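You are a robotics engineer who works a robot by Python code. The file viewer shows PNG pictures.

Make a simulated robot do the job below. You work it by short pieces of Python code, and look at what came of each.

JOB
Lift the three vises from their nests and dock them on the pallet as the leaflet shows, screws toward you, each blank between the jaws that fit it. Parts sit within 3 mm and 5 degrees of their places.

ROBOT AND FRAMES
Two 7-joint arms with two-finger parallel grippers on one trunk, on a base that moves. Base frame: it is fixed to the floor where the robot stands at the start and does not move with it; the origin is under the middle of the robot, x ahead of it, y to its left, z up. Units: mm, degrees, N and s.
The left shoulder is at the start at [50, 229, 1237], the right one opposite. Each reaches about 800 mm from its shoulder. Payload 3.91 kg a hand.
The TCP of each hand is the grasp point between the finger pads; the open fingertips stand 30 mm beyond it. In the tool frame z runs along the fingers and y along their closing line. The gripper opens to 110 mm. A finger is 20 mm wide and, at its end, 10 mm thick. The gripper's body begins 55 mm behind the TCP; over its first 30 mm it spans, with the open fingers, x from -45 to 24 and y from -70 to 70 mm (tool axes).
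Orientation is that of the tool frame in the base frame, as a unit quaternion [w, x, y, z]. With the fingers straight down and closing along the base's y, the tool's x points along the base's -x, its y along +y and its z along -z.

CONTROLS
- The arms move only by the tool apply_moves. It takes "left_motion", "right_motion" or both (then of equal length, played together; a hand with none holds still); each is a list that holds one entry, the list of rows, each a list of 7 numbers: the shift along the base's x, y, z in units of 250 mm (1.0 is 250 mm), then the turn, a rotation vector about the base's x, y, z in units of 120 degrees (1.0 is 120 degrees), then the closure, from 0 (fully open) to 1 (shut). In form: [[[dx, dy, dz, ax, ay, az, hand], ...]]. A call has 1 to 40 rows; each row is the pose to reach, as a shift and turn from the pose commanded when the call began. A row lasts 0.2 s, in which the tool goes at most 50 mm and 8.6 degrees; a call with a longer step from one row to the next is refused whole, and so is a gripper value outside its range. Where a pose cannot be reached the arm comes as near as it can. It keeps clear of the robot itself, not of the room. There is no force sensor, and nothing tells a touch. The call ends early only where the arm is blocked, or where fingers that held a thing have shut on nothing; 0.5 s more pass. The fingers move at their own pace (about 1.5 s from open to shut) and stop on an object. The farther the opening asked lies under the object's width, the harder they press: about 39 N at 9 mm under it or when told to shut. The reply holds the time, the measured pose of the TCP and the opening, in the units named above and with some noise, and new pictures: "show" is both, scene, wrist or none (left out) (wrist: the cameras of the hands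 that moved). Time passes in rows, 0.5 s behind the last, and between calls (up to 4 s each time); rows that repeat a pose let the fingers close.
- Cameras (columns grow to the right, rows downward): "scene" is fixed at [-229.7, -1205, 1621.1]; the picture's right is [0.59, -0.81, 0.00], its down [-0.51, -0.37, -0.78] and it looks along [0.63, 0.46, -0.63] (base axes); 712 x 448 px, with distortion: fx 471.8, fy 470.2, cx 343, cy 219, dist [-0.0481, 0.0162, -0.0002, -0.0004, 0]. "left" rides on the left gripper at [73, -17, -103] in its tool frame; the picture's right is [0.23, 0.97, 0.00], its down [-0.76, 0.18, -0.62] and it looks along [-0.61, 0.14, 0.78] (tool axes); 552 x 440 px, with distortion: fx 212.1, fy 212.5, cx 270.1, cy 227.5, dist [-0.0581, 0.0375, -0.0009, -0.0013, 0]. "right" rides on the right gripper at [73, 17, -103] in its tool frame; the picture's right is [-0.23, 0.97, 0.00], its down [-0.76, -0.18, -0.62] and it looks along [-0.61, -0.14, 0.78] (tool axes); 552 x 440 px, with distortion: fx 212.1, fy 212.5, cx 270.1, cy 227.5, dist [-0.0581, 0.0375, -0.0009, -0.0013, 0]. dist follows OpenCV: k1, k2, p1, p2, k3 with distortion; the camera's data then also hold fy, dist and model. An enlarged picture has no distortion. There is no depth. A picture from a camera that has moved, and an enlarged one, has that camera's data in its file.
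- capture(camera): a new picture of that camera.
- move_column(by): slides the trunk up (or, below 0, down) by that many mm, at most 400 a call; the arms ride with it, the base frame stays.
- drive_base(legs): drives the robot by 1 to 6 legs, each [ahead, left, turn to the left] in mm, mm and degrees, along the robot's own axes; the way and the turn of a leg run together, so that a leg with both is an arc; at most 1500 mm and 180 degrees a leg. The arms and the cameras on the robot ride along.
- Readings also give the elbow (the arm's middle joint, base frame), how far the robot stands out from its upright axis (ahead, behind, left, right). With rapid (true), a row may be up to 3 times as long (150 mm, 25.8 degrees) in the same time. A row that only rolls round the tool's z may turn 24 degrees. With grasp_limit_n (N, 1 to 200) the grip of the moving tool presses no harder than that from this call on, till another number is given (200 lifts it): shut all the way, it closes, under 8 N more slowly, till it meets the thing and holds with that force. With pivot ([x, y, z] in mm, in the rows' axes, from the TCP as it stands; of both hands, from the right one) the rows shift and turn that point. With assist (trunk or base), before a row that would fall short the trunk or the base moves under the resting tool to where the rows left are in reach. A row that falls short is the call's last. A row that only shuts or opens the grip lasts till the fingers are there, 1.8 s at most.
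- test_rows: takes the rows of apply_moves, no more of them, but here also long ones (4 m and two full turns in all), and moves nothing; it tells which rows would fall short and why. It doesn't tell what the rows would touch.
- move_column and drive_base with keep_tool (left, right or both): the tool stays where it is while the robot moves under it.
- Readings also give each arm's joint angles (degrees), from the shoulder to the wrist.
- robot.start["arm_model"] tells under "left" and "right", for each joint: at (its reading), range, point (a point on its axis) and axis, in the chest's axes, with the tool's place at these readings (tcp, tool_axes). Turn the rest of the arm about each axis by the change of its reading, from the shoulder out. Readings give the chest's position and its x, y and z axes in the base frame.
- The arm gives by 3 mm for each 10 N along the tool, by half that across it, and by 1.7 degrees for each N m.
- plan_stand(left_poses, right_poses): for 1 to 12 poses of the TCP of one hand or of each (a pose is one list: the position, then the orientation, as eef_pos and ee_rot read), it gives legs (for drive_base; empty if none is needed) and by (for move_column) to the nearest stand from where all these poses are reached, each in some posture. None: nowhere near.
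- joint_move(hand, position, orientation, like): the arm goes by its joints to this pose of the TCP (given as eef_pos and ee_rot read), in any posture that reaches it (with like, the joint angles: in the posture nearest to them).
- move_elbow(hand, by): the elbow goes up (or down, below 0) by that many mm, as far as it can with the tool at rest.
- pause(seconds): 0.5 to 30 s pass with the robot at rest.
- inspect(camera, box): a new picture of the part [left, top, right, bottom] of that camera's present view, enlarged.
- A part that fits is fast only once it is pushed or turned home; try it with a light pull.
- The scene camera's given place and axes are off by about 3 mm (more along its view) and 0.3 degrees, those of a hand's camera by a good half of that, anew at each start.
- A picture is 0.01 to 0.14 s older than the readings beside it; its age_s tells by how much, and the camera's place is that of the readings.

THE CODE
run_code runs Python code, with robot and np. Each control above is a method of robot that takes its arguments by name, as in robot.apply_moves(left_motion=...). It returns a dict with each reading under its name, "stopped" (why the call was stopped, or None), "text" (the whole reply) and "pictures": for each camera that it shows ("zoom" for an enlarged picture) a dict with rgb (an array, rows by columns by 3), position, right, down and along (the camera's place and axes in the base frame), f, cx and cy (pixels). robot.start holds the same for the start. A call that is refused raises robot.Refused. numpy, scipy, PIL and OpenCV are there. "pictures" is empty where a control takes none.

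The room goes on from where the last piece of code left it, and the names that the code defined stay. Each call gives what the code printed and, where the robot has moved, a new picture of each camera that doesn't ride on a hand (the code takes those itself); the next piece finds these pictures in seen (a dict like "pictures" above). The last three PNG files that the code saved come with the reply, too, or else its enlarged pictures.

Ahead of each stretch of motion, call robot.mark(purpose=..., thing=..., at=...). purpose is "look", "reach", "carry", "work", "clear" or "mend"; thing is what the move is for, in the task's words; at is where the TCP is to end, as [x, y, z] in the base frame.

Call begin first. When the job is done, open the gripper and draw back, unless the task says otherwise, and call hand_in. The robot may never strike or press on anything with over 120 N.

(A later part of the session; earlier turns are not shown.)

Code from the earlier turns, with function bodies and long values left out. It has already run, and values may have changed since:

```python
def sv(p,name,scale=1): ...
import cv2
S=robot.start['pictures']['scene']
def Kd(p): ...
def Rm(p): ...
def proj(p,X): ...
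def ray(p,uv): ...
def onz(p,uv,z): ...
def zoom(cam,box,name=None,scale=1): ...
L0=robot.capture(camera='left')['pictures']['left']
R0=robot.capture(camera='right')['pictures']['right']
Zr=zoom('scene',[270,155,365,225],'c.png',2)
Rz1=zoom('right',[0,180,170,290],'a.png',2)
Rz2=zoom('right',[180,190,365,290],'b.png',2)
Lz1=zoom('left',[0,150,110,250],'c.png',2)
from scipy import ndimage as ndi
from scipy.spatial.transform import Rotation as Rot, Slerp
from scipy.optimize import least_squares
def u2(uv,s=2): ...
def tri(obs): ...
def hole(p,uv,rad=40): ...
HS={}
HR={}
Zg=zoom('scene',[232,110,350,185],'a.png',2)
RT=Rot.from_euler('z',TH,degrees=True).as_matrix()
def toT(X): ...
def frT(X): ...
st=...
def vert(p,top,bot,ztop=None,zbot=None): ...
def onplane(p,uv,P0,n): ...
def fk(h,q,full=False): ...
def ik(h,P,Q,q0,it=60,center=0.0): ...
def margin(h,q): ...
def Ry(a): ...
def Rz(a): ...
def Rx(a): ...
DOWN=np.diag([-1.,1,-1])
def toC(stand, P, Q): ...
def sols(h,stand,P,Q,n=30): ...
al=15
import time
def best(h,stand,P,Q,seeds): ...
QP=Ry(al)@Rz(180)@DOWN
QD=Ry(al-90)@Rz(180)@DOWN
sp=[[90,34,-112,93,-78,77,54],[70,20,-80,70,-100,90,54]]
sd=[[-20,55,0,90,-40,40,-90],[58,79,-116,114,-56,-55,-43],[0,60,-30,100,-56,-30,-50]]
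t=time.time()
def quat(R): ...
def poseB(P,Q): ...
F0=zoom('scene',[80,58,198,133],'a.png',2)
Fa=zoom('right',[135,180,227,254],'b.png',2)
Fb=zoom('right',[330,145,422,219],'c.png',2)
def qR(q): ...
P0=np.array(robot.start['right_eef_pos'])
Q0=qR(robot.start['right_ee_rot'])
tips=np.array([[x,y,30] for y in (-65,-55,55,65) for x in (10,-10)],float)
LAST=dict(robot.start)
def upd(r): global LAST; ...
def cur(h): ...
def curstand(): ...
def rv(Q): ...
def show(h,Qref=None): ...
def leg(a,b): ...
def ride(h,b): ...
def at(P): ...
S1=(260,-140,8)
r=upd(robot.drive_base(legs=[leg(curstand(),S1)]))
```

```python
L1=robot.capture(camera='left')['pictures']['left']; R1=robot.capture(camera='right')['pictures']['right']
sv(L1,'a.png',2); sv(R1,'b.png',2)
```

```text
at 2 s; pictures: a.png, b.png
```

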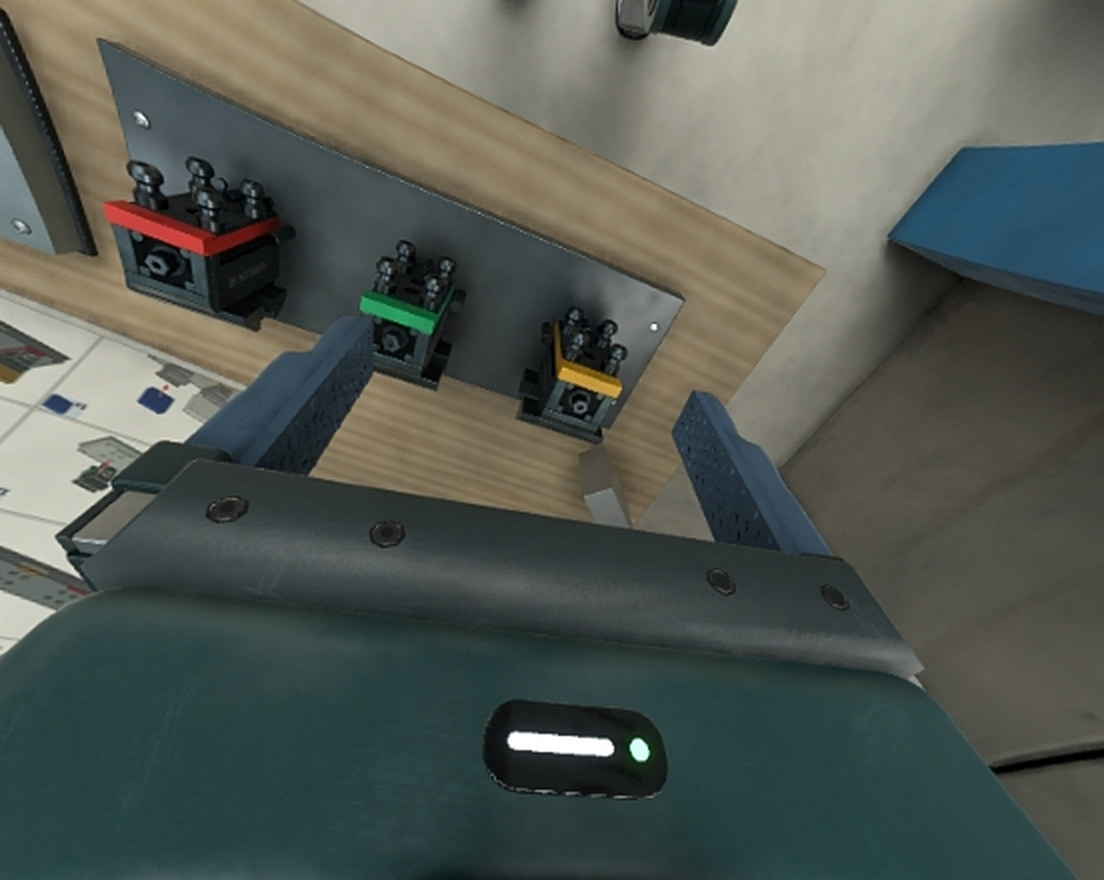

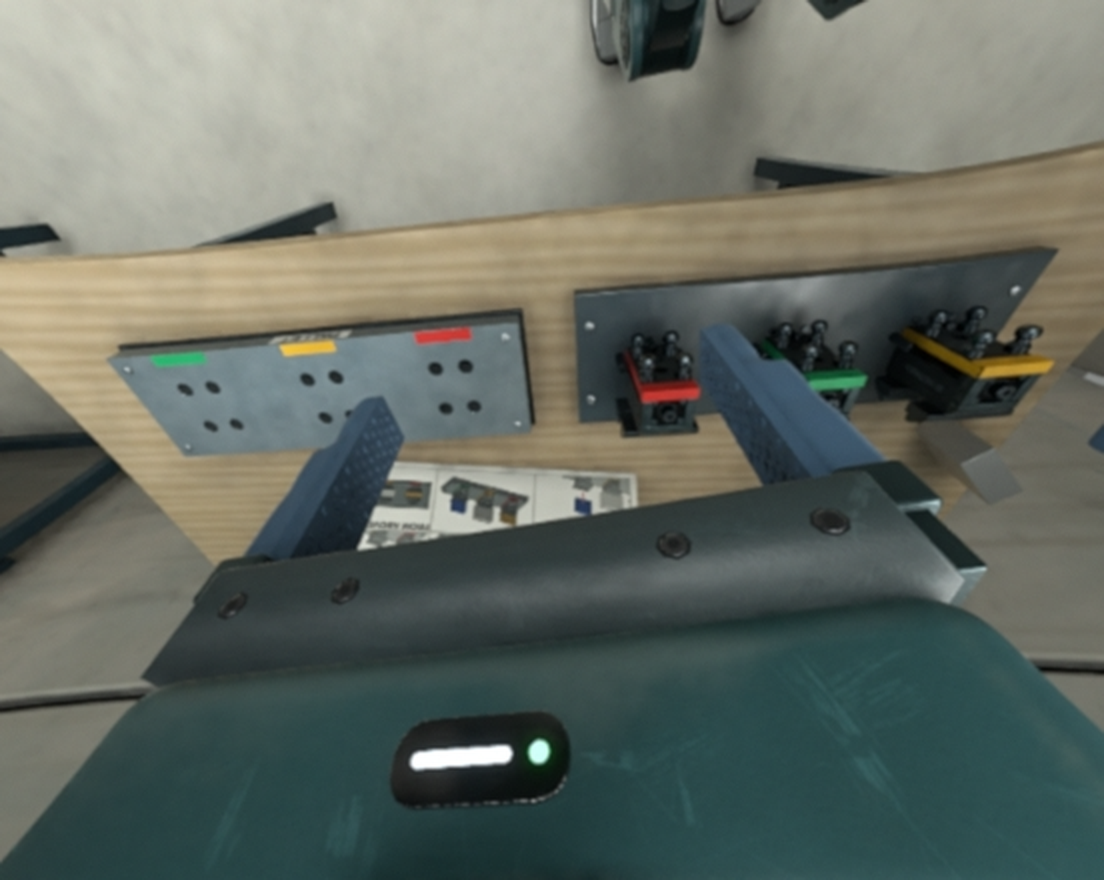

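```python
print('floor pts',toT(onz(R1,u2([(333,212),(55,233),(758,168),(8,565),(0,700),(140,690)]),0)))
print(toT(onz(R0,u2([(250,222),(648,280)]),0)))
def zat(cam,XT,w,ref=None,name=None,scale=2):
    if ref is None: ref=S if cam=='scene' else robot.capture(camera=cam)['pictures'][cam]
    c=proj(ref,frT(XT))[0]; H,W=ref['rgb'].shape[:2]; h=w*H/W
    x0=np.clip(c[0]-w/2,0,W-w); y0=np.clip(c[1]-h/2,0,H-h)
    return zoom(cam,[x0,y0,x0+w,y0+h],name,scale)
R1R=zat('right',(701,-548,883),92,R1); R1Y=zat('right',(701,-698,883),92,R1); R1G=zat('right',(701,-848,883),92,R1)
R1v=zat('right',(680,-345,930),110,R1)
R1y=zat('right',(670,-32,940),100,R1)
L1r=zat('left',(670,-332,940),130,L1); L1g=zat('left',(680,-182,940),100,L1); L1y=zat('left',(680,-25,940),100,L1)
def mosaic(ps,name,cols=2,scale=1):
    ims=[np.asarray(p['rgb']) if isinstance(p,dict) else p for p in ps]; h=max(i.shape[0] for i in ims); w=max(i.shape[1] for i in ims)
    rows=-(-len(ims)//cols); o=np.zeros((rows*h,cols*w,3),np.uint8)
    for k,i in enumerate(ims): o[(k//cols)*h:(k//cols)*h+i.shape[0],(k%cols)*w:(k%cols)*w+i.shape[1]]=i
    sv({'rgb':o},name,scale); print(name,'tile',w,h)
sv(R1v,'a.png',2); mosaic([L1r,L1g],'b.png',2,1.5); mosaic([L1y,R1y],'c.png',2,1.5)
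```

```text
floor pts [[  610.35 -1017.97     0.  ]
 [  605.46 -1799.01     0.  ]
 [  612.06   122.16     0.  ]
 [ 1964.8  -3206.05     0.  ]
 [ 3352.57 -4492.49     0.  ]
 [ 3408.85 -3606.43     0.  ]]
[[  595.64 -1010.89     0.  ]
 [  598.94   129.35     0.  ]]
b.png tile 552 443
c.png tile 552 443
at 2 s; pictures: a.png, b.png, c.png
```

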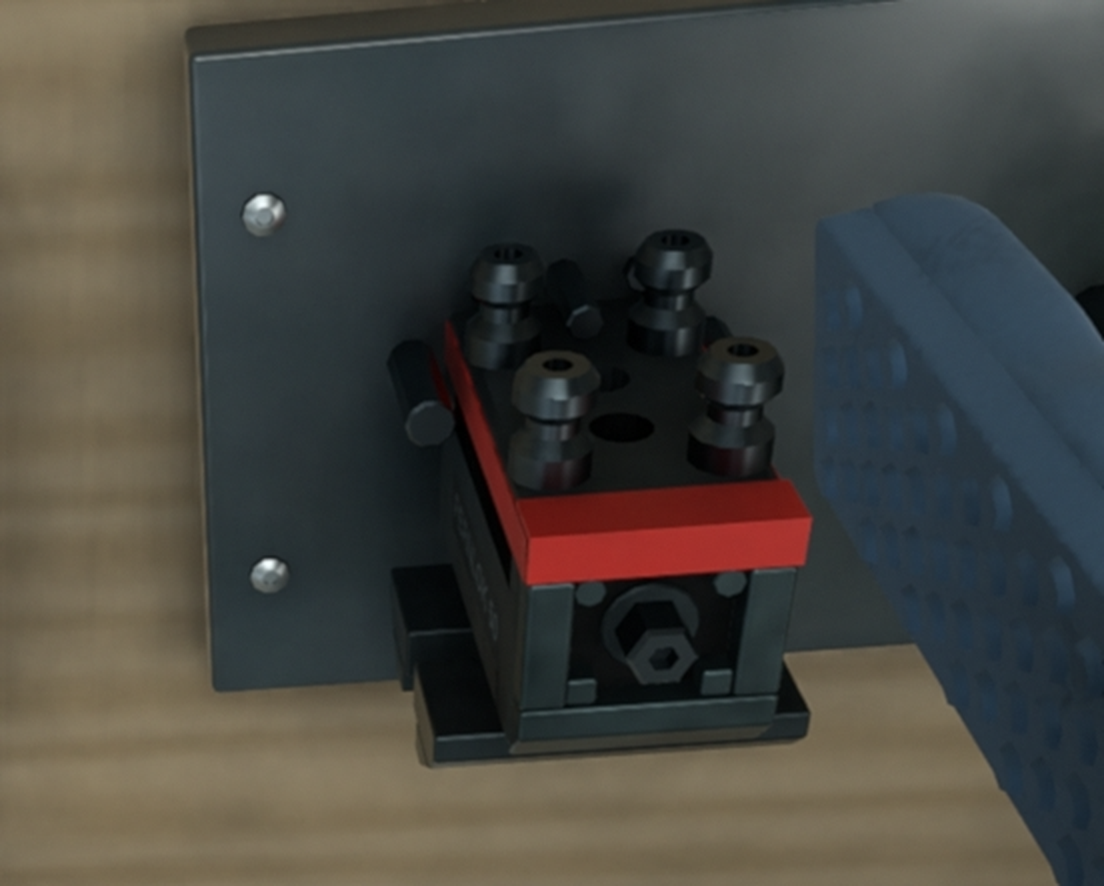

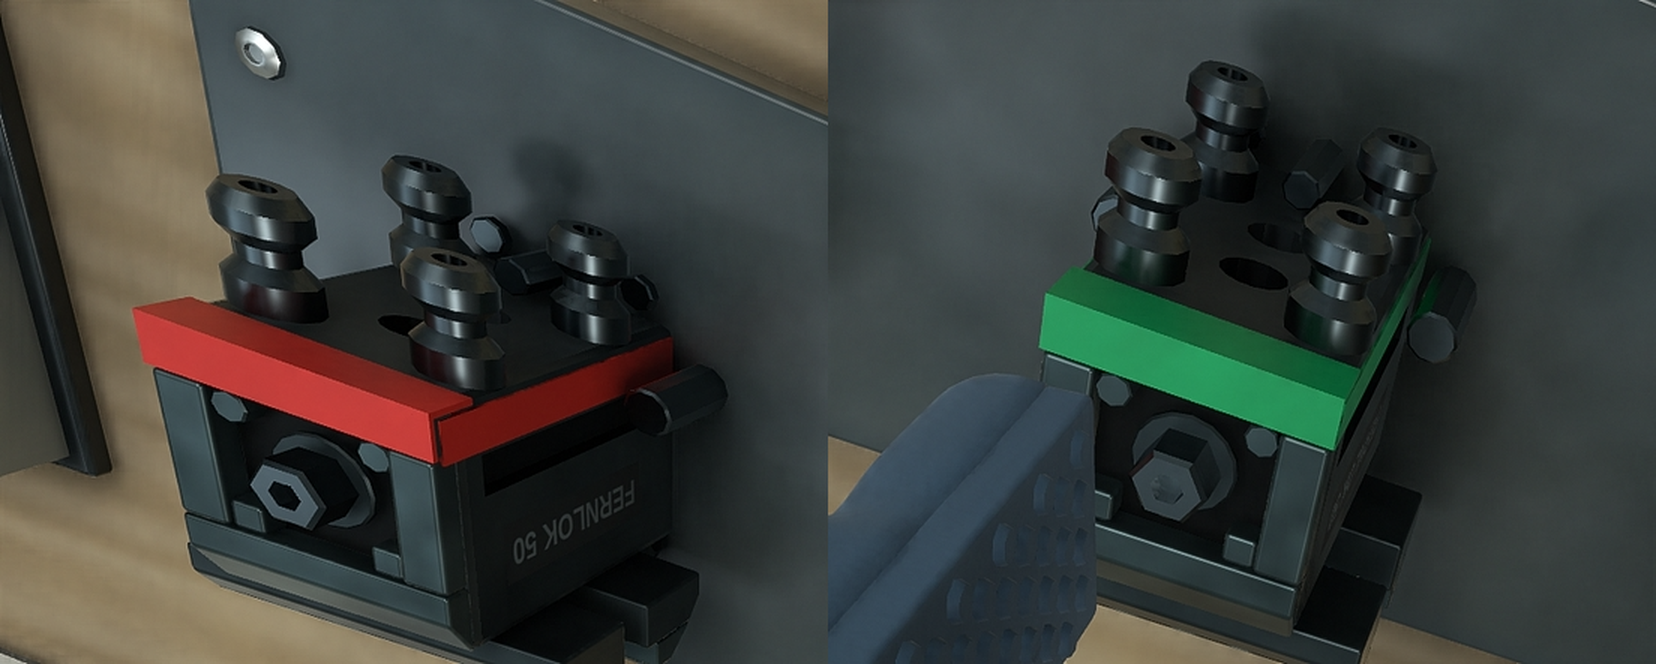

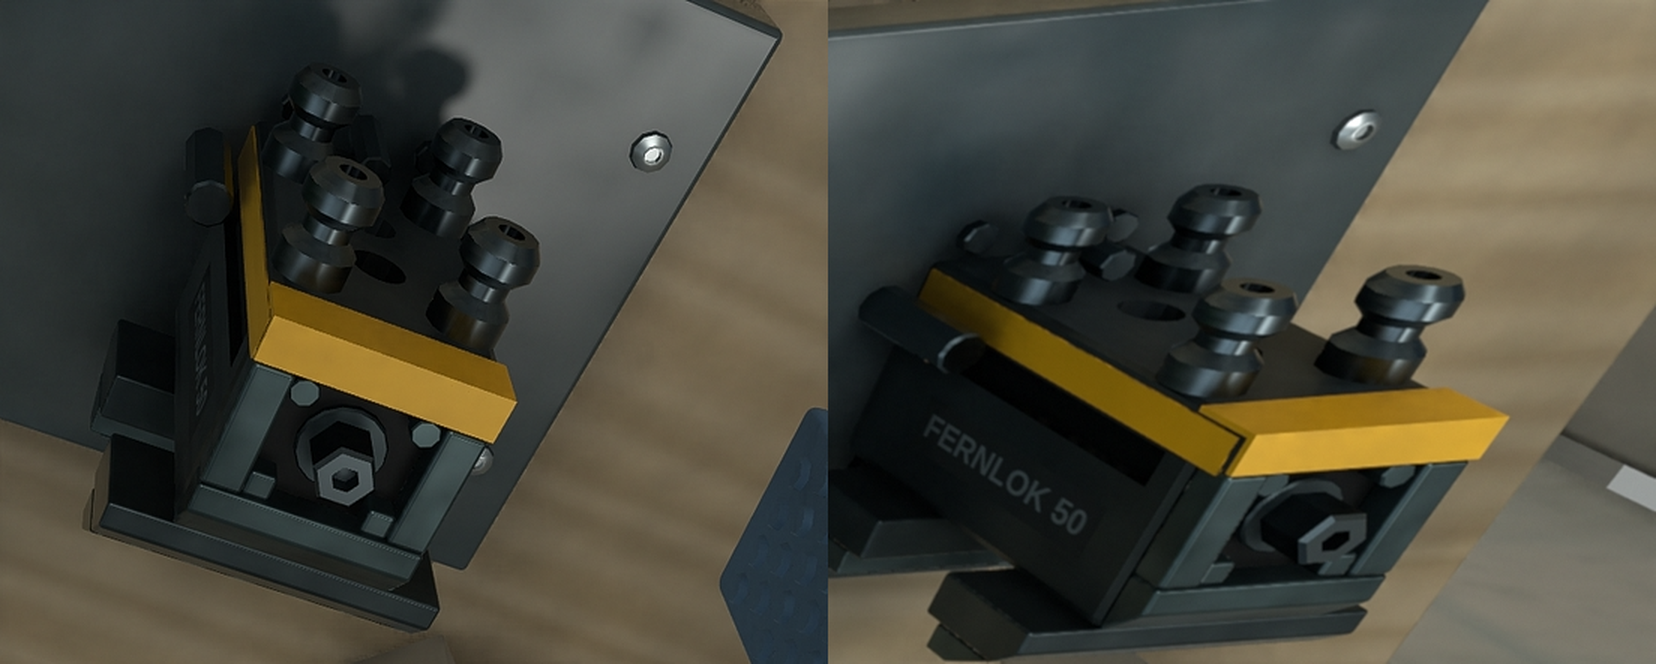

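```python
OBS=[]  # (cam, shot, picture, uv, point name, sigma px)
def add(cam,shot,p,d,s=2,off=(0,0),sig=1.0):
    for k,uv in d.items(): OBS.append((cam,shot,p,u2(np.array(uv,float)-off,s),k,sig))
for k in HS: add('scene',None,HS[k][0],{'H'+k:HS[k][1]},1,sig=0.5)
for k in HR: add('right','r0',Rz1,{'H'+k:HR[k][1]},1,sig=0.5)
for k in HS:
    if k=='Yfl': continue
    p={'R':R1R,'Y':R1Y,'G':R1G}[k[0]]
    g=proj(p,onz(HS[k][0],HS[k][1],884))[0]; c,_=hole(p,g,35); print(k,c-g,end='; ')
    add('right','r1',p,{'H'+k:c},1,sig=0.6)
cams={id(Zr):('scene',None),id(Zg):('scene',None),id(Rz2):('right','r0'),id(Lz1):('left','l0')}
for k,o in st.items():
    for p,uv in o: add(*cams[id(p)],p,{k:uv})
add('scene',None,Zr,{'Rhex':(657,193),'Rbr':(619,318),'Rbl':(484,198),'Rbr2':(657,304),'Rbl2':(527,182),'Nfr':(1008,720),'Nnr':(623,872)})
add('scene',None,Zg,{'Ghex':(648,421),'Yhex':(365,164),'Yul':(176,295),'Yur':(234,353),'Ydl':(202,477),'Ydr':(259,537),'Ybr':(323,256),'Ybl':(231,170),'Gbr':(608,522),'Gbl':(502,425),'Nnl':(126,480)})
add('right','r0',Rz2,{'Nnl':(992,471),'Nfr':(89,513)})
add('left','l0',Lz1,{'Ghex':(73,598),'Gbl':(260,556)})
add('right','r1',R1v,{'Rdr':(508,254),'Rdl':(674,239),'Rur':(558,365),'Rul':(743,350),'Rhex':(663,658),'Rbr':(528,538),'Rbl':(812,517),'Rbr2':(527,585),'Rbl2':(807,565),'Nnr':(264,217),'Nfr':(269,578)})
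add('left','l1',L1r,{'Rur':(258,186),'Rul':(449,259),'Rdr':(425,165),'Rdl':(587,231),'Rhex':(285,495),'Rbr':(133,309),'Rbl':(432,416),'Nnr':(255,53)},1.5)
add('left','l1',L1g,{'Gur':(1157,142),'Gul':(1353,216),'Gdr':(1232,73),'Gdl':(1403,140),'Ghex':(1165,489),'Gbr':(1044,294),'Gbl':(1344,399)},1.5,(828,0))
add('left','l1',L1y,{'Yur':(350,172),'Yul':(512,232),'Ydr':(333,76),'Ydl':(475,131),'Yhex':(345,480),'Ybr':(272,316),'Ybl':(517,402),'Nnl':(653,155)},1.5)
add('right','r1',R1y,{'Yur':(1257,288),'Yul':(1419,274),'Ydr':(1075,205),'Ydl':(1223,192),'Yhex':(1334,541),'Ybr':(1252,434),'Ybl':(1509,416),'Nnl':(1362,132)},1.5,(828,0))
TOOLPTS={'Fa+':(10,-55,30),'Fa-':(-10,-55,30),'Fb+':(10,55,30),'Fb-':(-10,55,30)}
add('right','r0',Fa,{'Fa+':(678,213),'Fa-':(811,468)},sig=3); add('right','r0',Fb,{'Fb+':(238,240),'Fb-':(236,548)},sig=3)
add('scene',None,F0,{'Fb+':(500,643),'Fb-':(593,606)},sig=1.5)
def holeT(k,pal):
    a=(26 if k[2]=='f' else -26); b=(17 if k[3]=='l' else -17)+{'R':150,'Y':0,'G':-150}[k[1]]
    return Rz(pal[3])@np.array([a,b,0])*(1+pal[4]/1000)+pal[:3]
def corr(p,c,s=None):
    R=Rm(p); U,_,V=np.linalg.svd(R); R=U@V
    pos=np.array(p['position'],float)+R.T@c[:3]; R=cv2.Rodrigues(np.radians(c[3:6]))[0]@R
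    if s is not None: pos=pos+s[:3]; R=R@cv2.Rodrigues(np.radians(s[3:]))[0].T
    o=dict(p); o.update(position=pos,right=R[0],down=R[1],along=R[2]); return o
CAL={c:np.zeros(6) for c in ('scene','right','left')}; SH={}; PTS={}; PAL=np.array([701.3,-697.6,883,0,0.])
def bundle(verbose=True):
    global PAL
    shots=sorted({o[1] for o in OBS if o[1]}); names=sorted({o[4] for o in OBS if o[4][0] not in 'HF'})
    names=[n for n in names if len({(o[0],o[1]) for o in OBS if o[4]==n})>1]
    for n in names:
        if n not in PTS: PTS[n]=toT(tri([(o[2],o[3]) for o in OBS if o[4]==n])[0])
    x0=np.concatenate([CAL['scene'],CAL['right'],CAL['left'],PAL]+[SH.get(s,np.zeros(6)) for s in shots]+[PTS[n] for n in names])
    grp={}
    for o in OBS:
        if o[4][0] in 'HF' or o[4] in names: grp.setdefault(id(o[2]),[]).append(o)
    def unpack(x):
        cal={'scene':x[:6],'right':x[6:12],'left':x[12:18]}; pal=x[18:23]
        sh={s:x[23+6*i:29+6*i] for i,s in enumerate(shots)}; k=23+6*len(shots)
        return cal,pal,sh,{n:x[k+3*i:k+3*i+3] for i,n in enumerate(names)}
    def res(x,det=False):
        cal,pal,sh,pts=unpack(x); out=[]; dd=[]
        for g in grp.values():
            cam,shot,p=g[0][:3]; pc=corr(p,cal[cam],sh.get(shot))
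            X=[]
            for o in g:
                n=o[4]
                if n[0]=='H': X.append(frT(holeT(n,pal)))
                elif n[0]=='F':
                    s=sh['r0']; c0=np.array(R0['position']); X.append(c0+s[:3]+cv2.Rodrigues(np.radians(s[3:]))[0]@(P0+Q0@TOOLPTS[n]-c0))
                else: X.append(frT(pts[n]))
            e=(proj(pc,X)-[o[3] for o in g])/np.array([o[5] for o in g])[:,None]; out.append(e.ravel())
            if det: dd+= [(cam,shot,o[4],ee) for o,ee in zip(g,e)]
        if det: return dd
        out+=[cal['scene']/[2.5,2.5,4,.25,.25,.25],cal['right']/[1.5,1.5,2.2,.15,.15,.15],cal['left']/[1.5,1.5,2.2,.15,.15,.15],[pal[4]/3]]+[s/[.5,.5,.5,.08,.08,.08] for s in sh.values()]
        return np.concatenate(out)
    r=least_squares(res,x0,loss='soft_l1',f_scale=2,max_nfev=25)
    cal,PAL,sh,pts=unpack(r.x); CAL.update(cal); SH.update(sh); PTS.update(pts)
    sd=np.sqrt(np.diag(np.linalg.inv(r.jac.T@r.jac)))
    print('rms',np.sqrt(np.mean(r.fun**2)),'PAL',PAL,'+-',sd[18:23]); print(CAL)
    if verbose: print(SH)
    for d in res(r.x,True):
        if np.abs(d[3]).max()>3: print('outlier',d)
print(); bundle()
for n in PTS: print(n,PTS[n])
```

```text
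Rnl [-4.    8.02]; Rnr [-3.43  7.4 ]; Rfl [-3.79  7.67]; Rfr [-3.4   7.07]; Ynl [-1.59  5.8 ]; Ynr [-1.11  5.28]; Yfr [-1.52  5.12]; Gnl [0.47 3.43]; Gnr [0.8  2.95]; Gfl [-0.11  3.32]; Gfr [0.27 2.89]; 
rms 0.44050556231734983 PAL [ 704.01 -700.76  880.58    0.03   -1.9 ] +- [1.04 0.91 0.99 0.08 1.99]
{'scene': array([-1.13,  1.45, -1.46,  0.06, -0.25,  0.11]), 'right': array([ 1.31, -0.59,  2.45, -0.14,  0.04,  0.31]), 'left': array([ 0.73,  0.63,  2.53,  0.04, -0.04,  0.02])}
{'l0': array([-0.12, -0.13, -0.01, -0.02,  0.01, -0.03]), 'l1': array([ 0.28,  0.18, -0.03,  0.02, -0.03,  0.04]), 'r0': array([ 0.15, -0.01, -0.17, -0.05, -0.01,  0.06]), 'r1': array([-0.24, -0.04,  0.25, -0.  ,  0.06, -0.03])}
Gbl [ 673.63 -157.01  970.81]
Gbr [ 674.39 -207.9   970.15]
Gdl [ 651.46 -165.23  894.58]
Gdr [ 651.65 -199.28  894.34]
Ghex [ 698.43 -182.49  976.51]
Gul [ 651.61 -165.23  946.19]
Gur [ 651.84 -199.31  945.98]
Nfr [ 738.93 -396.64  871.26]
Nnl [648.76  32.23 870.74]
Nnr [ 649.06 -396.62  871.34]
Rbl [ 674.05 -306.09  970.46]
Rbl2 [ 684.13 -305.38  970.18]
Rbr [ 674.37 -357.36  970.45]
Rbr2 [ 684.16 -356.61  970.04]
Rdl [ 651.93 -314.75  894.29]
Rdr [ 651.84 -348.63  894.32]
Rhex [ 698.47 -331.74  976.61]
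Rul [ 651.82 -314.61  946.41]
Rur [ 651.91 -348.43  946.44]
Ybl [673.5   -7.29 970.6 ]
Ybr [674.04 -57.94 969.83]
Ydl [651.75 -16.31 893.98]
Ydr [651.95 -50.   893.89]
Yhex [698.43 -32.58 976.2 ]
Yul [651.98 -15.67 944.95]
Yur [651.65 -50.38 946.34]
at 2 s; pictures: none, as the robot has not moved
```

```python
Lm=np.zeros((880,1104),np.uint8)
cv2.fillPoly(Lm,[np.array([(0,660),(75,595),(55,535),(115,478),(165,440),(190,440),(280,352),(315,348),(345,316),(375,322),(375,372),(308,476),(718,542),(672,435),(692,390),(712,392),(760,445),(830,555),(848,558),(925,668),(1080,880),(0,880)])],1)
MOUNT={}
for h,p in (('left',L0),('right',R0)):
    Q=qR(robot.start[h+'_ee_rot']); MOUNT[h]=(Q.T@(p['position']-np.array(robot.start[h+'_eef_pos'])),Rm(p)@Q)
def vcam(h,P,Q):
    o=dict(L0); R=MOUNT[h][1]@(RT@Q).T
    o.update(position=frT(np.array(P)+Q@MOUNT[h][0]),right=R[0],down=R[1],along=R[2]); return o
LEAF=np.array([[882,-329,850],[818,-748,850],[961,-770,1112],[1030,-352,1110.]])
def leafblock(c,X):
    a=LEAF[1]-LEAF[0]; b=LEAF[3]-LEAF[0]
    out=[]
    for x in X:
        s=np.linalg.solve(np.c_[a,b,c-x],c-LEAF[0]); out.append((s>0).all() and (s<1).all())
    return np.array(out)
G=np.array([(u,v,890) for u in range(960,1170,40) for v in range(-640,-60,40)],float)
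G=G[leafblock(toT(S['position']),G)]; G=G[(G[:,0]>1070)|(G[:,1]>-320)]; print(len(G))
stand=curstand(); q0=np.array(LAST['left_joint angles']); res=[]
for P in [(650,200,1150),(720,200,1150),(720,250,1200),(780,230,1200)]:
  for yaw in (-20,0,20,44):
    for tilt in (0,20,30,40):
      for az in (-60,-30,0):
        Q=Rz(az)@Ry(-tilt)@Rz(yaw-az)@DOWN
        q,e=ik('left',*toC(stand,P,Q),q0)
        if e>0.5: continue
        c=vcam('left',P,Q); uv=(proj(c,frT(G))*2).astype(int); z=(frT(G)-c['position'])@c['along']
        ok=(z>0)&(uv[:,0]>10)&(uv[:,0]<1094)&(uv[:,1]>10)&(uv[:,1]<870)
        ok[ok]&=Lm[uv[ok,1],uv[ok,0]]==0; ok&=~leafblock(toT(c['position']),G)
        res.append((int(ok.sum()),P,yaw,tilt,az,round(margin('left',q)),q.round()))
res.sort(key=lambda x:-x[0]+x[3]*0.1)
for x in res[:14]: print(x)
```

```text
38
(36, (780, 230, 1200), 0, 40, -60, 4, array([  95.,   55.,  -77.,   73.,  -62.,   80., -168.]))
(35, (780, 230, 1200), 20, 30, -60, 27, array([ 100.,   52.,  -82.,   71.,  -67.,   86., -145.]))
(35, (720, 250, 1200), 0, 40, -60, 5, array([  95.,   67.,  -77.,   86.,  -60.,   80., -167.]))
(35, (780, 230, 1200), 0, 40, -30, 13, array([  99.,   62.,  -83.,   91.,  -80.,   66., -159.]))
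(35, (780, 230, 1200), 20, 40, -60, 23, array([  96.,   56.,  -78.,   73.,  -61.,   80., -149.]))
(33, (720, 200, 1150), 20, 30, -60, 35, array([  96.,   63.,  -84.,   94.,  -69.,   77., -137.]))
(33, (720, 250, 1200), 0, 30, -30, 15, array([ 103.,   68.,  -83.,   98.,  -79.,   78., -157.]))
(33, (720, 250, 1200), 20, 30, -60, 28, array([ 101.,   63.,  -81.,   85.,  -66.,   87., -143.]))
(34, (720, 250, 1200), 20, 40, -60, 25, array([  96.,   67.,  -78.,   86.,  -59.,   80., -147.]))
(33, (780, 230, 1200), 0, 30, -30, 14, array([ 102.,   57.,  -84.,   85.,  -80.,   77., -158.]))
(32, (720, 200, 1150), 0, 30, -30, 24, array([  99.,   67.,  -87.,  106.,  -84.,   70., -148.]))
(33, (720, 200, 1150), 0, 40, -60, 10, array([  90.,   67.,  -80.,   96.,  -63.,   70., -162.]))
(33, (720, 200, 1150), 0, 40, -30, 23, array([  97.,   72.,  -87.,  111.,  -86.,   58., -149.]))
(33, (720, 200, 1150), 20, 40, -60, 30, array([  91.,   67.,  -81.,   96.,  -63.,   69., -142.]))
at 2 s; pictures: none, as the robot has not moved
```

```python
GRIP={'left':0.0,'right':0.0}
def dense(wps,smooth=0.8,mm=44,deg=8.0):
    # wps: (P,Q,grip); returns a finely sampled, corner-rounded path, parameter in rows
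    t=[0]
    for a,b in zip(wps[:-1],wps[1:]):
        t.append(t[-1]+max(np.linalg.norm(np.array(b[0],float)-a[0])/mm,np.linalg.norm(rv(b[1]@a[1].T))/deg,1e-2))
    t=np.array(t); s=np.linspace(0,t[-1],600)
    P=np.c_[[np.interp(s,t,[w[0][i] for w in wps]) for i in range(3)]].T
    q=Slerp(t,Rot.from_matrix([w[1] for w in wps]))(s).as_quat()
    for i in range(1,len(q)):
        if q[i]@q[i-1]<0: q[i]*=-1
    X=np.c_[P,q,np.interp(s,t,[w[2] for w in wps])]
    if smooth and len(wps)>2:
        sg=smooth/(s[1]-s[0]); n=len(X)-1
        Xp=np.vstack([2*X[0]-X[:0:-1],X,2*X[-1]-X[-2::-1]]); X=ndi.gaussian_filter1d(Xp,min(sg,140),axis=0)[n:2*n+1]
    R=Rot.from_quat(X[:,3:7])
    d=np.maximum(np.linalg.norm(np.diff(X[:,:3],axis=0),axis=1)/mm,np.degrees((R[1:]*R[:-1].inv()).magnitude())/deg)+1e-7
    return np.r_[0,np.cumsum(d)],X
def path(h,wps,n=None,smooth=0.8,mm=44,deg=8.0,start=None):
    P,Q=start or cur(h); full=[(P,Q,GRIP[h])]
    for w in wps: full.append((np.array(w[0],float),full[-1][1] if len(w)<2 or w[1] is None else w[1],w[2] if len(w)>2 else full[-1][2]))
    s,X=dense(full,smooth,mm,deg)
    if n is None: n=int(np.ceil(s[-1]+1.4))
    w=np.ones(n)
    if n>=4: w[0]=w[-1]=0.45; w[1]=w[-2]=0.85
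    elif n==3: w[0]=w[-1]=0.6
    k=np.cumsum(w)/w.sum()*s[-1]
    Y=np.c_[[np.interp(k,s,X[:,i]) for i in range(8)]].T
    return [(y[:3],Rot.from_quat(y[3:7]).as_matrix(),float(np.clip(y[7],0,1))) for y in Y]
def rows(h,pp):
    P,Q=cur(h)
    return [[[float(x) for x in np.r_[frT(p-P)/250,frT(rv(q@Q.T))/120,g]] for p,q,g in pp]]
def test(**pp):
    print(robot.test_rows(**{h+'_motion':rows(h,p) for h,p in pp.items()})['text'])
def run(kw={},**pp):
    r=robot.apply_moves(**{h+'_motion':rows(h,p) for h,p in pp.items()},**kw); upd(r)
    for h,p in pp.items():
        GRIP[h]=p[-1][2]; show(h,p[-1][1]); print('   off aim',cur(h)[0]-p[-1][0])
    extra=[l for l in r['text'].split('\n') if l.split(':')[0] not in robot.start]
    if extra: print(extra)
    return r
def sim(h,pp,stand=None,q=None,every=3):
    stand=stand or curstand(); q=np.array(LAST[h+'_joint angles']) if q is None else q
    for i,(P,Q,g) in enumerate(pp):
        q,e=ik(h,*toC(stand,P,Q),q)
        if i%every==0 or i==len(pp)-1 or e>0.5: print(i,P.round(),q.round(),'m',round(margin(h,q)),'e',round(e,1),'elbow',(Rz(stand[2])@fk(h,q,True)[2][3]+[stand[0],stand[1],stand[3]]).round())
    return q
def gw(w): return 1-w/110
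VV={'R':-331.65,'G':-182.3,'Y':-32.7}
GP={k:np.array([707.5,v,935.]) for k,v in VV.items()}
pre=GP['R']-95*QP[:,2]
Pc,Qc=cur('right')
pr=path('right',[(Pc+(pre-Pc)*[.4,.4,.2],Ry(5)@Rz(-60)@DOWN,gw(105)),(Pc+(pre-Pc)*[.85,.8,.5],Ry(11)@Rz(-130)@DOWN,gw(100)),(pre,QP,gw(96))])
QLpark=Rz(-60)@Ry(-30)@Rz(80)@DOWN
pl=path('left',[((770,215,1190),QLpark)],n=16); pl+=[pl[-1]]*(len(pr)-len(pl))
print(len(pr)); sim('right',pr); sim('left',pl,every=8); test(right=pr,left=pl)
```

```text
25
0 [ 549. -437. 1204.] [  29.  108.    1.  134.  -56.  100. -134.] m 10 e 0.0 elbow [ 351. -653. 1333.]
3 [ 574. -423. 1192.] [  13.  118.    8.  132.  -55.   89. -114.] m 12 e 0.0 elbow [ 366. -631. 1384.]
6 [ 601. -408. 1179.] [  1. 127.  11. 127. -51.  80. -94.] m 17 e 0.0 elbow [ 391. -600. 1425.]
9 [ 628. -392. 1165.] [ -8. 135.  12. 123. -47.  73. -74.] m 12 e 0.0 elbow [ 421. -565. 1454.]
12 [ 656. -378. 1147.] [-17. 144.  12. 117. -41.  67. -55.] m 3 e 0.0 elbow [ 458. -523. 1472.]
15 [ 685. -363. 1129.] [-27. 146.  16. 110. -39.  67. -33.] m 1 e 0.0 elbow [ 497. -505. 1462.]
18 [ 708. -350. 1102.] [-36. 147.  21. 104. -41.  67.  -8.] m 0 e 0.0 elbow [ 532. -498. 1437.]
21 [ 722. -340. 1060.] [-46. 147.  26.  99. -44.  66.  18.] m 0 e 0.0 elbow [ 564. -492. 1406.]
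24 [ 732. -332. 1027.] [-54. 147.  30.  95. -46.  66.  37.] m 0 e 0.0 elbow [ 586. -488. 1377.]
0 [ 614.  -92. 1164.] [109.  17. -88. 106. -71.  91. -90.] m 24 e 0.0 elbow [ 551.  205. 1337.]
8 [ 701.   78. 1178.] [ 103.   46.  -85.  102.  -74.   86. -116.] m 29 e 0.0 elbow [ 468.  335. 1291.]
16 [ 770.  215. 1190.] [  98.   53.  -81.   77.  -68.   84. -142.] m 30 e 0.0 elbow [ 441.  358. 1269.]
24 [ 770.  215. 1190.] [  98.   53.  -81.   77.  -68.   84. -142.] m 30 e 0.0 elbow [ 441.  358. 1269.]
right hand would fall short: row 24, 25 (row 24: joint 1, 7 at its end (1 is at the shoulder); short by 6.0 mm and 137.0 degrees; another posture of the arm reaches the last pose; with assist the robot looks for a place from which the rows are in reach)
at 2 s; pictures: scene
```

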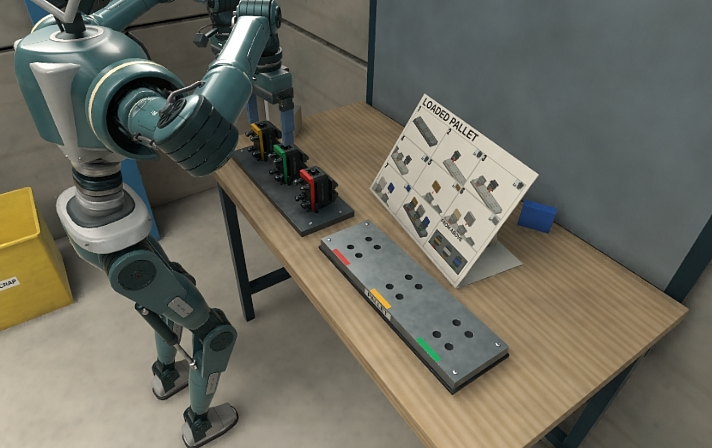

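```python
def rows(h,pp):
    P,Q=cur(h); out=[]; last=np.zeros(3)
    for p,q,g in pp:
        w=rv(q@Q.T); a=np.linalg.norm(w)
        if a>90:
            w2=w*(1-360/a)
            if np.linalg.norm(w2-last)<np.linalg.norm(w-last): w=w2
        last=w; out.append([float(x) for x in np.r_[frT(p-P)/250,frT(w)/120,g]])
    return [out]
test(right=pr,left=pl)
stand=curstand()
def fkT(h,q,stand):
    p,R,pts,_=fk(h,q,True); o=np.array([stand[0],stand[1],stand[3]]); Z=Rz(stand[2]); return Z@p+o,Z@R,pts@Z.T+o
q0=np.array(LAST['right_joint angles'])
q1,e=ik('right',*toC(stand,pre,QP),[85,35,-85,85,-86,88,56]); print(q1,e)
for t in np.linspace(0,1,9):
    p,R,pts=fkT('right',q0+(q1-q0)*t,stand); print(p.round(),R[:,2],pts[3].round())
DP={k:np.array([PAL[0]-14.7,PAL[1]+d*(1+PAL[4]/1000),PAL[2]+32.7]) for k,d in (('R',150),('Y',0),('G',-150))}
def carry(k,start=None,hz=32):
    a=GP[k]; b=DP[k]; top=1010 if k=='R' else (1085 if k=='Y' else 1030)
    mid=990 if k=='R' else 1045
    return path('right',[(a+[0,0,55],QP,1),([a[0],a[1]-10,top],Ry(-8)@QP,1),([b[0],b[1]+15,mid],Ry(3)@QD,1),(b+[0,0,hz+25],QD,1),(b+[0,0,hz],QD,1)],start=start)
qg,_=ik('right',*toC(stand,GP['R'],QP),q1)
sim('right',carry('R',(GP['R'],QP)),q=qg,every=2)
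```

```text
every row is in reach
[ 84.51  51.01 -87.15  94.97 -81.69  98.1   52.58] 0.0012066380253542839
[ 547. -439. 1205.] [-0.  0. -1.] [ 351. -656. 1324.]
[ 573. -443. 1188.] [-0.02  0.13 -0.99] [ 367. -663. 1288.]
[ 600. -440. 1167.] [-0.06  0.23 -0.97] [ 390. -664. 1256.]
[ 626. -429. 1142.] [-0.1   0.29 -0.95] [ 419. -659. 1230.]
[ 651. -412. 1116.] [-0.16  0.31 -0.94] [ 451. -647. 1211.]
[ 674. -389. 1090.] [-0.21  0.3  -0.93] [ 485. -631. 1200.]
[ 694. -366. 1065.] [-0.25  0.24 -0.94] [ 520. -609. 1197.]
[ 713. -345. 1044.] [-0.27  0.14 -0.95] [ 552. -584. 1203.]
[ 732. -332. 1027.] [-0.26 -0.   -0.97] [ 580. -555. 1217.]
0 [ 707. -332.  954.] [ 77.  53. -91.  99. -88.  89.  54.] m 26 e 0.0 elbow [ 570. -563. 1191.]
2 [ 706. -352. 1006.] [ 82.  61. -88. 111. -93.  88.  58.] m 27 e 0.0 elbow [ 540. -595. 1215.]
4 [ 703. -390. 1005.] [  81.   73.  -89.  123. -107.   78.   59.] m 21 e 0.0 elbow [ 486. -632. 1220.]
6 [ 699. -428. 1001.] [  77.   86.  -91.  132. -126.   65.   63.] m 12 e 0.0 elbow [ 424. -657. 1226.]
8 [ 696. -467.  997.] [  71.   97.  -97.  135. -152.   48.   73.] m 9 e 0.0 elbow [ 367. -668. 1240.]
10 [ 692. -505.  993.] [ 125.  122. -146.  133. -164.   37.   53.] m 0 e 7.5 elbow [ 260. -640. 1134.]
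11 [ 691. -525.  987.] [ 128.  134. -147.  129. -164.   26.   41.] m 0 e 13.0 elbow [ 222. -608. 1094.]
12 [ 690. -544.  963.] [ 130.  141. -147.  123. -162.   14.   32.] m 0 e 27.3 elbow [ 203. -584. 1074.]
13 [ 689. -551.  945.] [ 136.  147. -147.  118. -131.   13.   -5.] m 0 e 34.6 elbow [ 203. -557. 1042.]
at 2 s; pictures: scene
```

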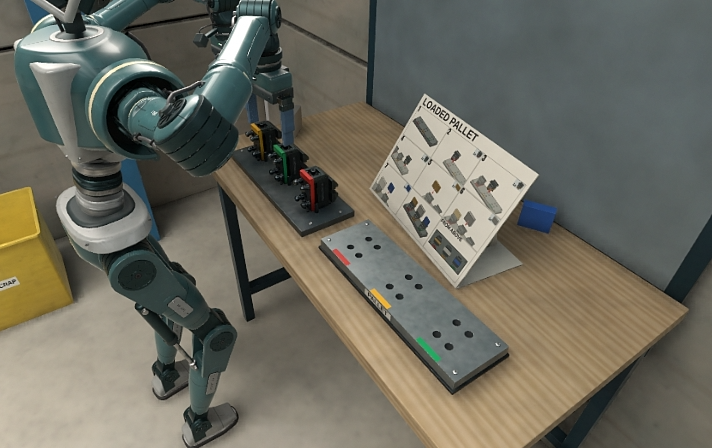

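```python
for k in 'RYG':
    seq=pr[3::4]+[pr[-1],(GP[k]+[20,0,95],QP,0),(GP[k],QP,0)]+carry(k,(GP[k],QP))[::2]+[(DP[k],QD,1)]
    print(k,len(seq)); test(right=seq,left=(pl[3::4]+[pl[-1]]*40)[:len(seq)])
q2,e=ik('right',*toC(stand,pre,QP),[85,51,-87,95,98,-98,-127]); print(q2,e)
for t in np.linspace(0,1,9):
    p,R,pts=fkT('right',q0+(q2-q0)*t,stand); print(p.round(),R[:,2],pts[3].round())
for k in 'RYG':
    print(k); qg,_=ik('right',*toC(stand,GP[k],QP),q2)
    sim('right',carry(k,(GP[k],QP)),q=qg,every=3)
```

```text
R 17
every row is in reach
Y 21
right hand would fall short: row 8, 9, 10, 11, 12, 13 (row 8: joint 1, 2 at its end (1 is at the shoulder); short by 232.0 mm and 0.0 degrees; another posture of the arm reaches the last pose; with assist the robot looks for a place from which the rows are in reach)
G 20
right hand would fall short: row 8, 9, 10, 11 (row 8: joint 1, 2 at its end (1 is at the shoulder); short by 80.0 mm and 0.0 degrees; another posture of the arm reaches the last pose; with assist the robot looks for a place from which the rows are in reach)
[  84.55   50.99  -87.2    94.94   98.33  -98.08 -127.43] 0.00011829242939033808
[ 547. -439. 1205.] [-0.  0. -1.] [ 351. -656. 1324.]
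[ 572. -344. 1232.] [-0.03  0.65 -0.76] [ 367. -663. 1288.]
[ 625. -298. 1310.] [ 0.07  0.97 -0.22] [ 390. -664. 1256.]
[ 713. -312. 1366.] [0.35 0.91 0.23] [ 419. -659. 1230.]
[ 814. -347. 1347.] [0.7  0.65 0.28] [ 451. -647. 1211.]
[ 883. -362. 1256.] [ 0.89  0.44 -0.06] [ 485. -631. 1200.]
[ 885. -348. 1137.] [ 0.76  0.33 -0.56] [ 520. -609. 1197.]
[ 822. -331. 1048.] [ 0.31  0.22 -0.93] [ 552. -584. 1203.]
[ 732. -332. 1027.] [-0.26  0.   -0.97] [ 580. -555. 1217.]
R
0 [ 707. -332.  954.] [  77.   53.  -91.   99.   92.  -89. -126.] m 26 e 0.0 elbow [ 570. -563. 1191.]
3 [ 705. -370. 1007.] [  82.   67.  -88.  117.   81.  -84. -121.] m 27 e 0.0 elbow [ 515. -615. 1218.]
6 [ 699. -428. 1001.] [  77.   86.  -92.  132.   54.  -65. -117.] m 12 e 0.0 elbow [ 424. -657. 1226.]
9 [ 694. -486.  995.] [  70.  101. -102.  135.   10.  -41.  -95.] m 9 e 0.0 elbow [ 346. -669. 1246.]
12 [ 690. -544.  963.] [  79.  101. -131.  122.  -57.  -43.  -43.] m 16 e 0.0 elbow [ 337. -669. 1232.]
13 [ 689. -551.  945.] [  79.   97. -136.  117.  -62.  -49.  -37.] m 11 e 0.0 elbow [ 356. -668. 1227.]
Y
0 [707. -33. 955.] [  78.    2.  -91.   65.   94.  -89. -110.] m 25 e 0.0 elbow [ 641. -309. 1174.]
3 [ 707.  -59. 1073.] [  91.   10.  -86.   82.   96.  -95. -100.] m 20 e 0.0 elbow [ 651. -350. 1241.]
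6 [ 703. -189. 1076.] [ 93.  36. -89. 113.  83. -91. -95.] m 24 e 0.0 elbow [ 623. -486. 1252.]
9 [ 700. -320. 1068.] [  92.   65.  -93.  134.   64.  -83. -101.] m 10 e 0.0 elbow [ 526. -608. 1242.]
12 [ 696. -451. 1060.] [  87.   98.  -97.  140.   45.  -59. -117.] m 4 e 0.0 elbow [ 361. -668. 1235.]
15 [ 692. -582. 1051.] [  86.  118. -107.  128.   31.  -22. -125.] m 16 e 0.0 elbow [ 252. -656. 1239.]
18 [ 689. -692. 1001.] [ 110.  124. -131.  102.   20.    8. -129.] m 16 e 0.0 elbow [ 234. -642. 1170.]
20 [ 689. -701.  945.] [ 124.  126. -146.   92.   18.   14. -134.] m 1 e 0.0 elbow [ 244. -632. 1125.]
G
0 [ 707. -183.  954.] [  78.   29.  -91.   90.   93.  -88. -112.] m 27 e 0.0 elbow [ 631. -454. 1179.]
3 [ 706. -256. 1031.] [  87.   47.  -89.  111.   87.  -89. -107.] m 26 e 0.0 elbow [ 595. -537. 1224.]
6 [ 702. -386. 1035.] [  86.   75.  -90.  127.   72.  -79. -118.] m 17 e 0.0 elbow [ 480. -636. 1230.]
9 [ 698. -516. 1038.] [  83.  102.  -93.  128.   64.  -56. -137.] m 16 e 0.0 elbow [ 340. -669. 1241.]
12 [ 695. -646. 1041.] [  81.  116.  -98.  115.   75.  -26. -165.] m 7 e 0.0 elbow [ 264. -659. 1252.]
15 [ 691. -775. 1043.] [  20.  114.  -76.   88.   69.   34. -141.] m 31 e 0.0 elbow [ 350. -651. 1339.]
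18 [ 689. -848.  965.] [  19.   91.  -86.   53.   71.   55. -137.] m 35 e 0.0 elbow [ 390. -665. 1223.]
19 [ 689. -850.  945.] [  19.   87.  -87.   48.   71.   57. -137.] m 35 e 0.0 elbow [ 396. -662. 1201.]
at 2 s; pictures: scene
```

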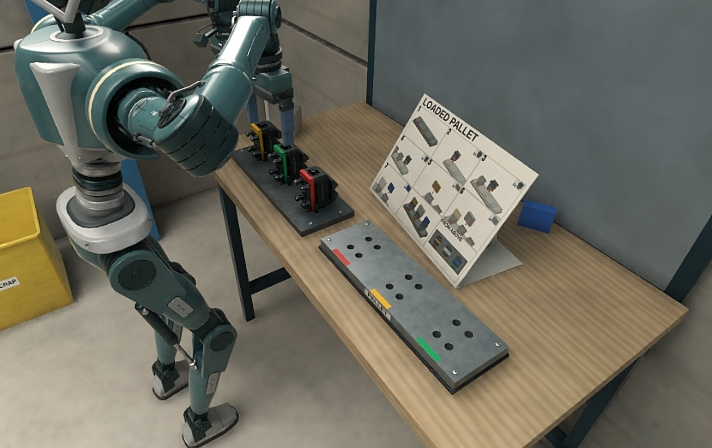

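```python
pl=path('left',[((770,215,1190),QLpark)])
robot.mark(purpose='clear',thing='vises in their nests',at=at(pl[-1][0]))
run(left=pl)
def jm(h,P,Q,like):
    pb=poseB(P,Q); r=upd(robot.joint_move(hand=h,position=pb[:3],orientation=pb[3:],like=[float(x) for x in like])); show(h,Q); print('   off aim',cur(h)[0]-P); return r
q1,e=ik('right',*toC(curstand(),pre,QP),[78,50,-78,95,-86,103,53]); print(q1,e)
robot.mark(purpose='reach',thing='red vise',at=at(pre))
jm('right',pre,QP,q1)
L2=robot.capture(camera='left')['pictures']['left']; R2=robot.capture(camera='right')['pictures']['right']
sv(L2,'a.png',2); sv(R2,'b.png',2)
```

```text
left T [ 771.27  215.3  1190.6 ] ('roterr', array([ 0.26,  0.44, -0.01])) w 109.9 q [  98.6   53.   -81.3   76.   -68.1   84.7 -142.2] elbow [ 444.  356. 1270.] stand [ 259.24 -139.57    7.93 1238.4 ] t 5.0
   off aim [1.27 0.3  0.6 ]
["left joints allow a turn about the tool's z of: [30.0, -320.0]"]
[ 77.56  50.16 -77.87  94.76 -85.74 102.34  53.11] 4.845442834737701e-05
right T [ 733.28 -332.28 1026.4 ] ('roterr', array([-0.08, -0.17, -0.14])) w 109.9 q [ 78.8  50.4 -79.4  94.7 -85.1 101.7  53.1] elbow [ 576. -556. 1200.] stand [ 259.2  -139.48    7.93 1238.6 ] t 9.2
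   off aim [ 1.2  -0.63 -0.36]
at 9 s; pictures: scene, a.png, b.png
```

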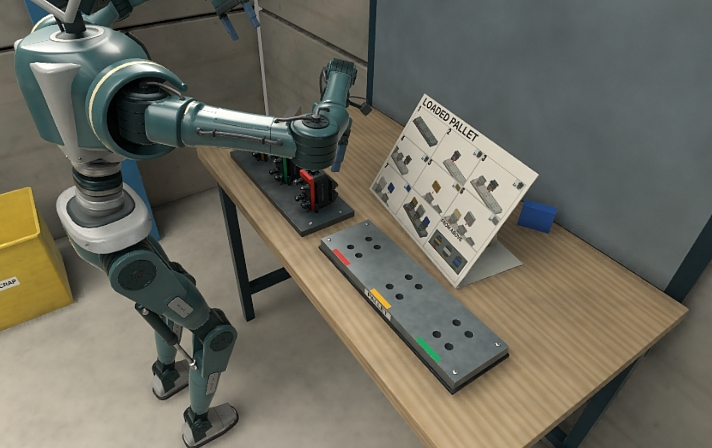

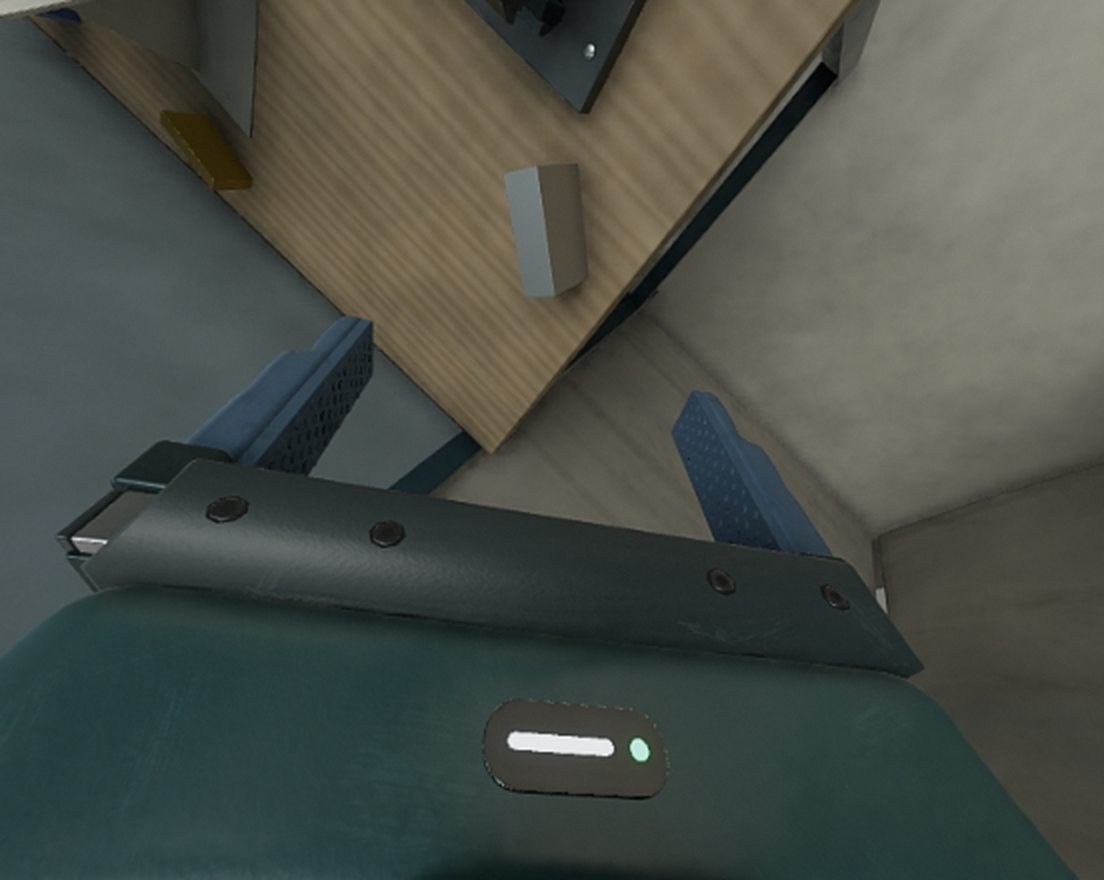

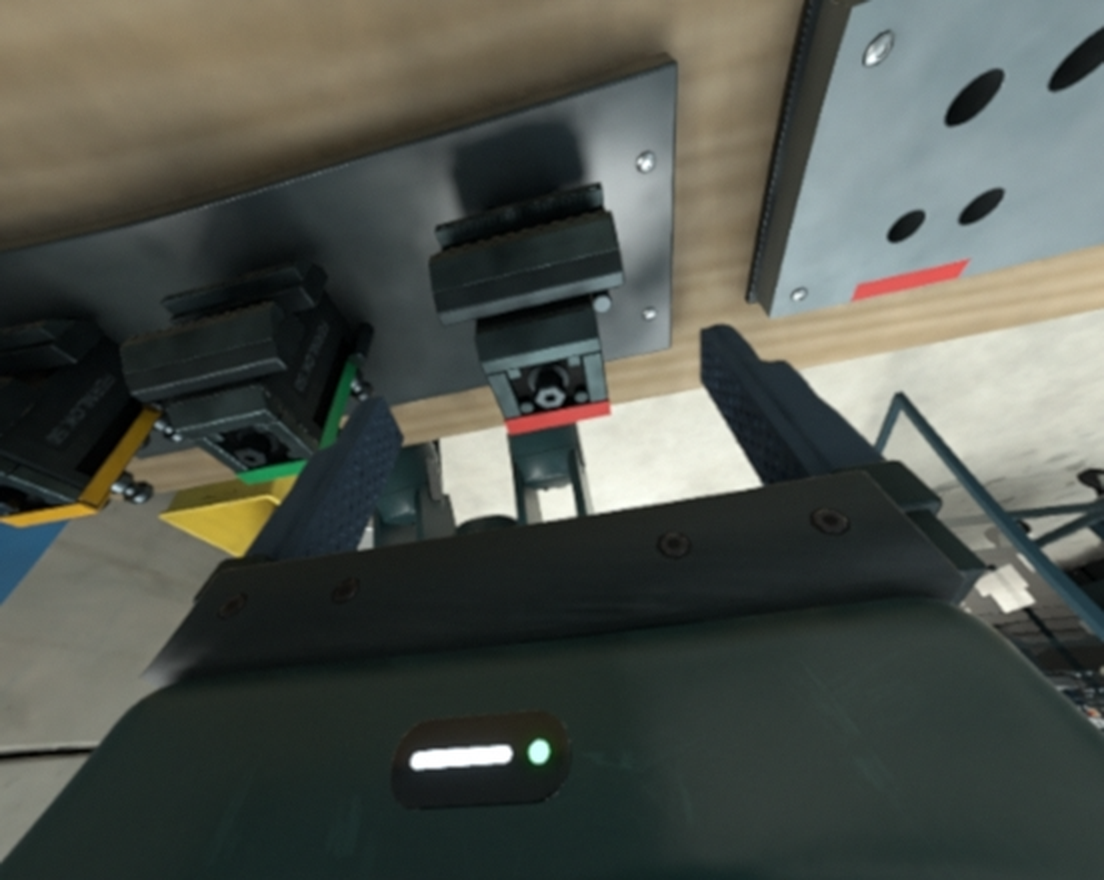

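```python
L2b=zoom('left',[55,35,147,109]); L2g=zoom('left',[215,70,330,160]); L2n=zoom('left',[245,0,337,74]); L2c=zoom('left',[0,0,130,104])
mosaic([L2b,L2g,L2n,L2c],'a.png',2,1.5)
R2v=zoom('right',[195,65,385,225],'b.png',2)
R2h=zoom('right',[390,5,552,160])
R2f=zoom('right',[400,150,552,360]); mosaic([R2h,R2f],'c.png',2,1.5)
print(toT(onz(R2,u2([(900,395),(1020,528)]),0)))
for k in 'R':
    seq=[(GP[k],QP,0)]+carry(k,(GP[k],QP))+[(DP[k],QD,1)]
    test(right=seq)
```

```text
a.png tile 552 443
c.png tile 552 443
[[ -666.03 -1572.17     0.  ]
 [-2402.29 -3026.31     0.  ]]
right hand would fall short: row 12, 13, 14, 15, 16 (row 12: joint 3, 5 at its end (1 is at the shoulder); short by 8.0 mm and 4.0 degrees; another posture of the arm reaches the last pose; with assist the robot looks for a place from which the rows are in reach)
at 9 s; pictures: scene, a.png, b.png, c.png
```

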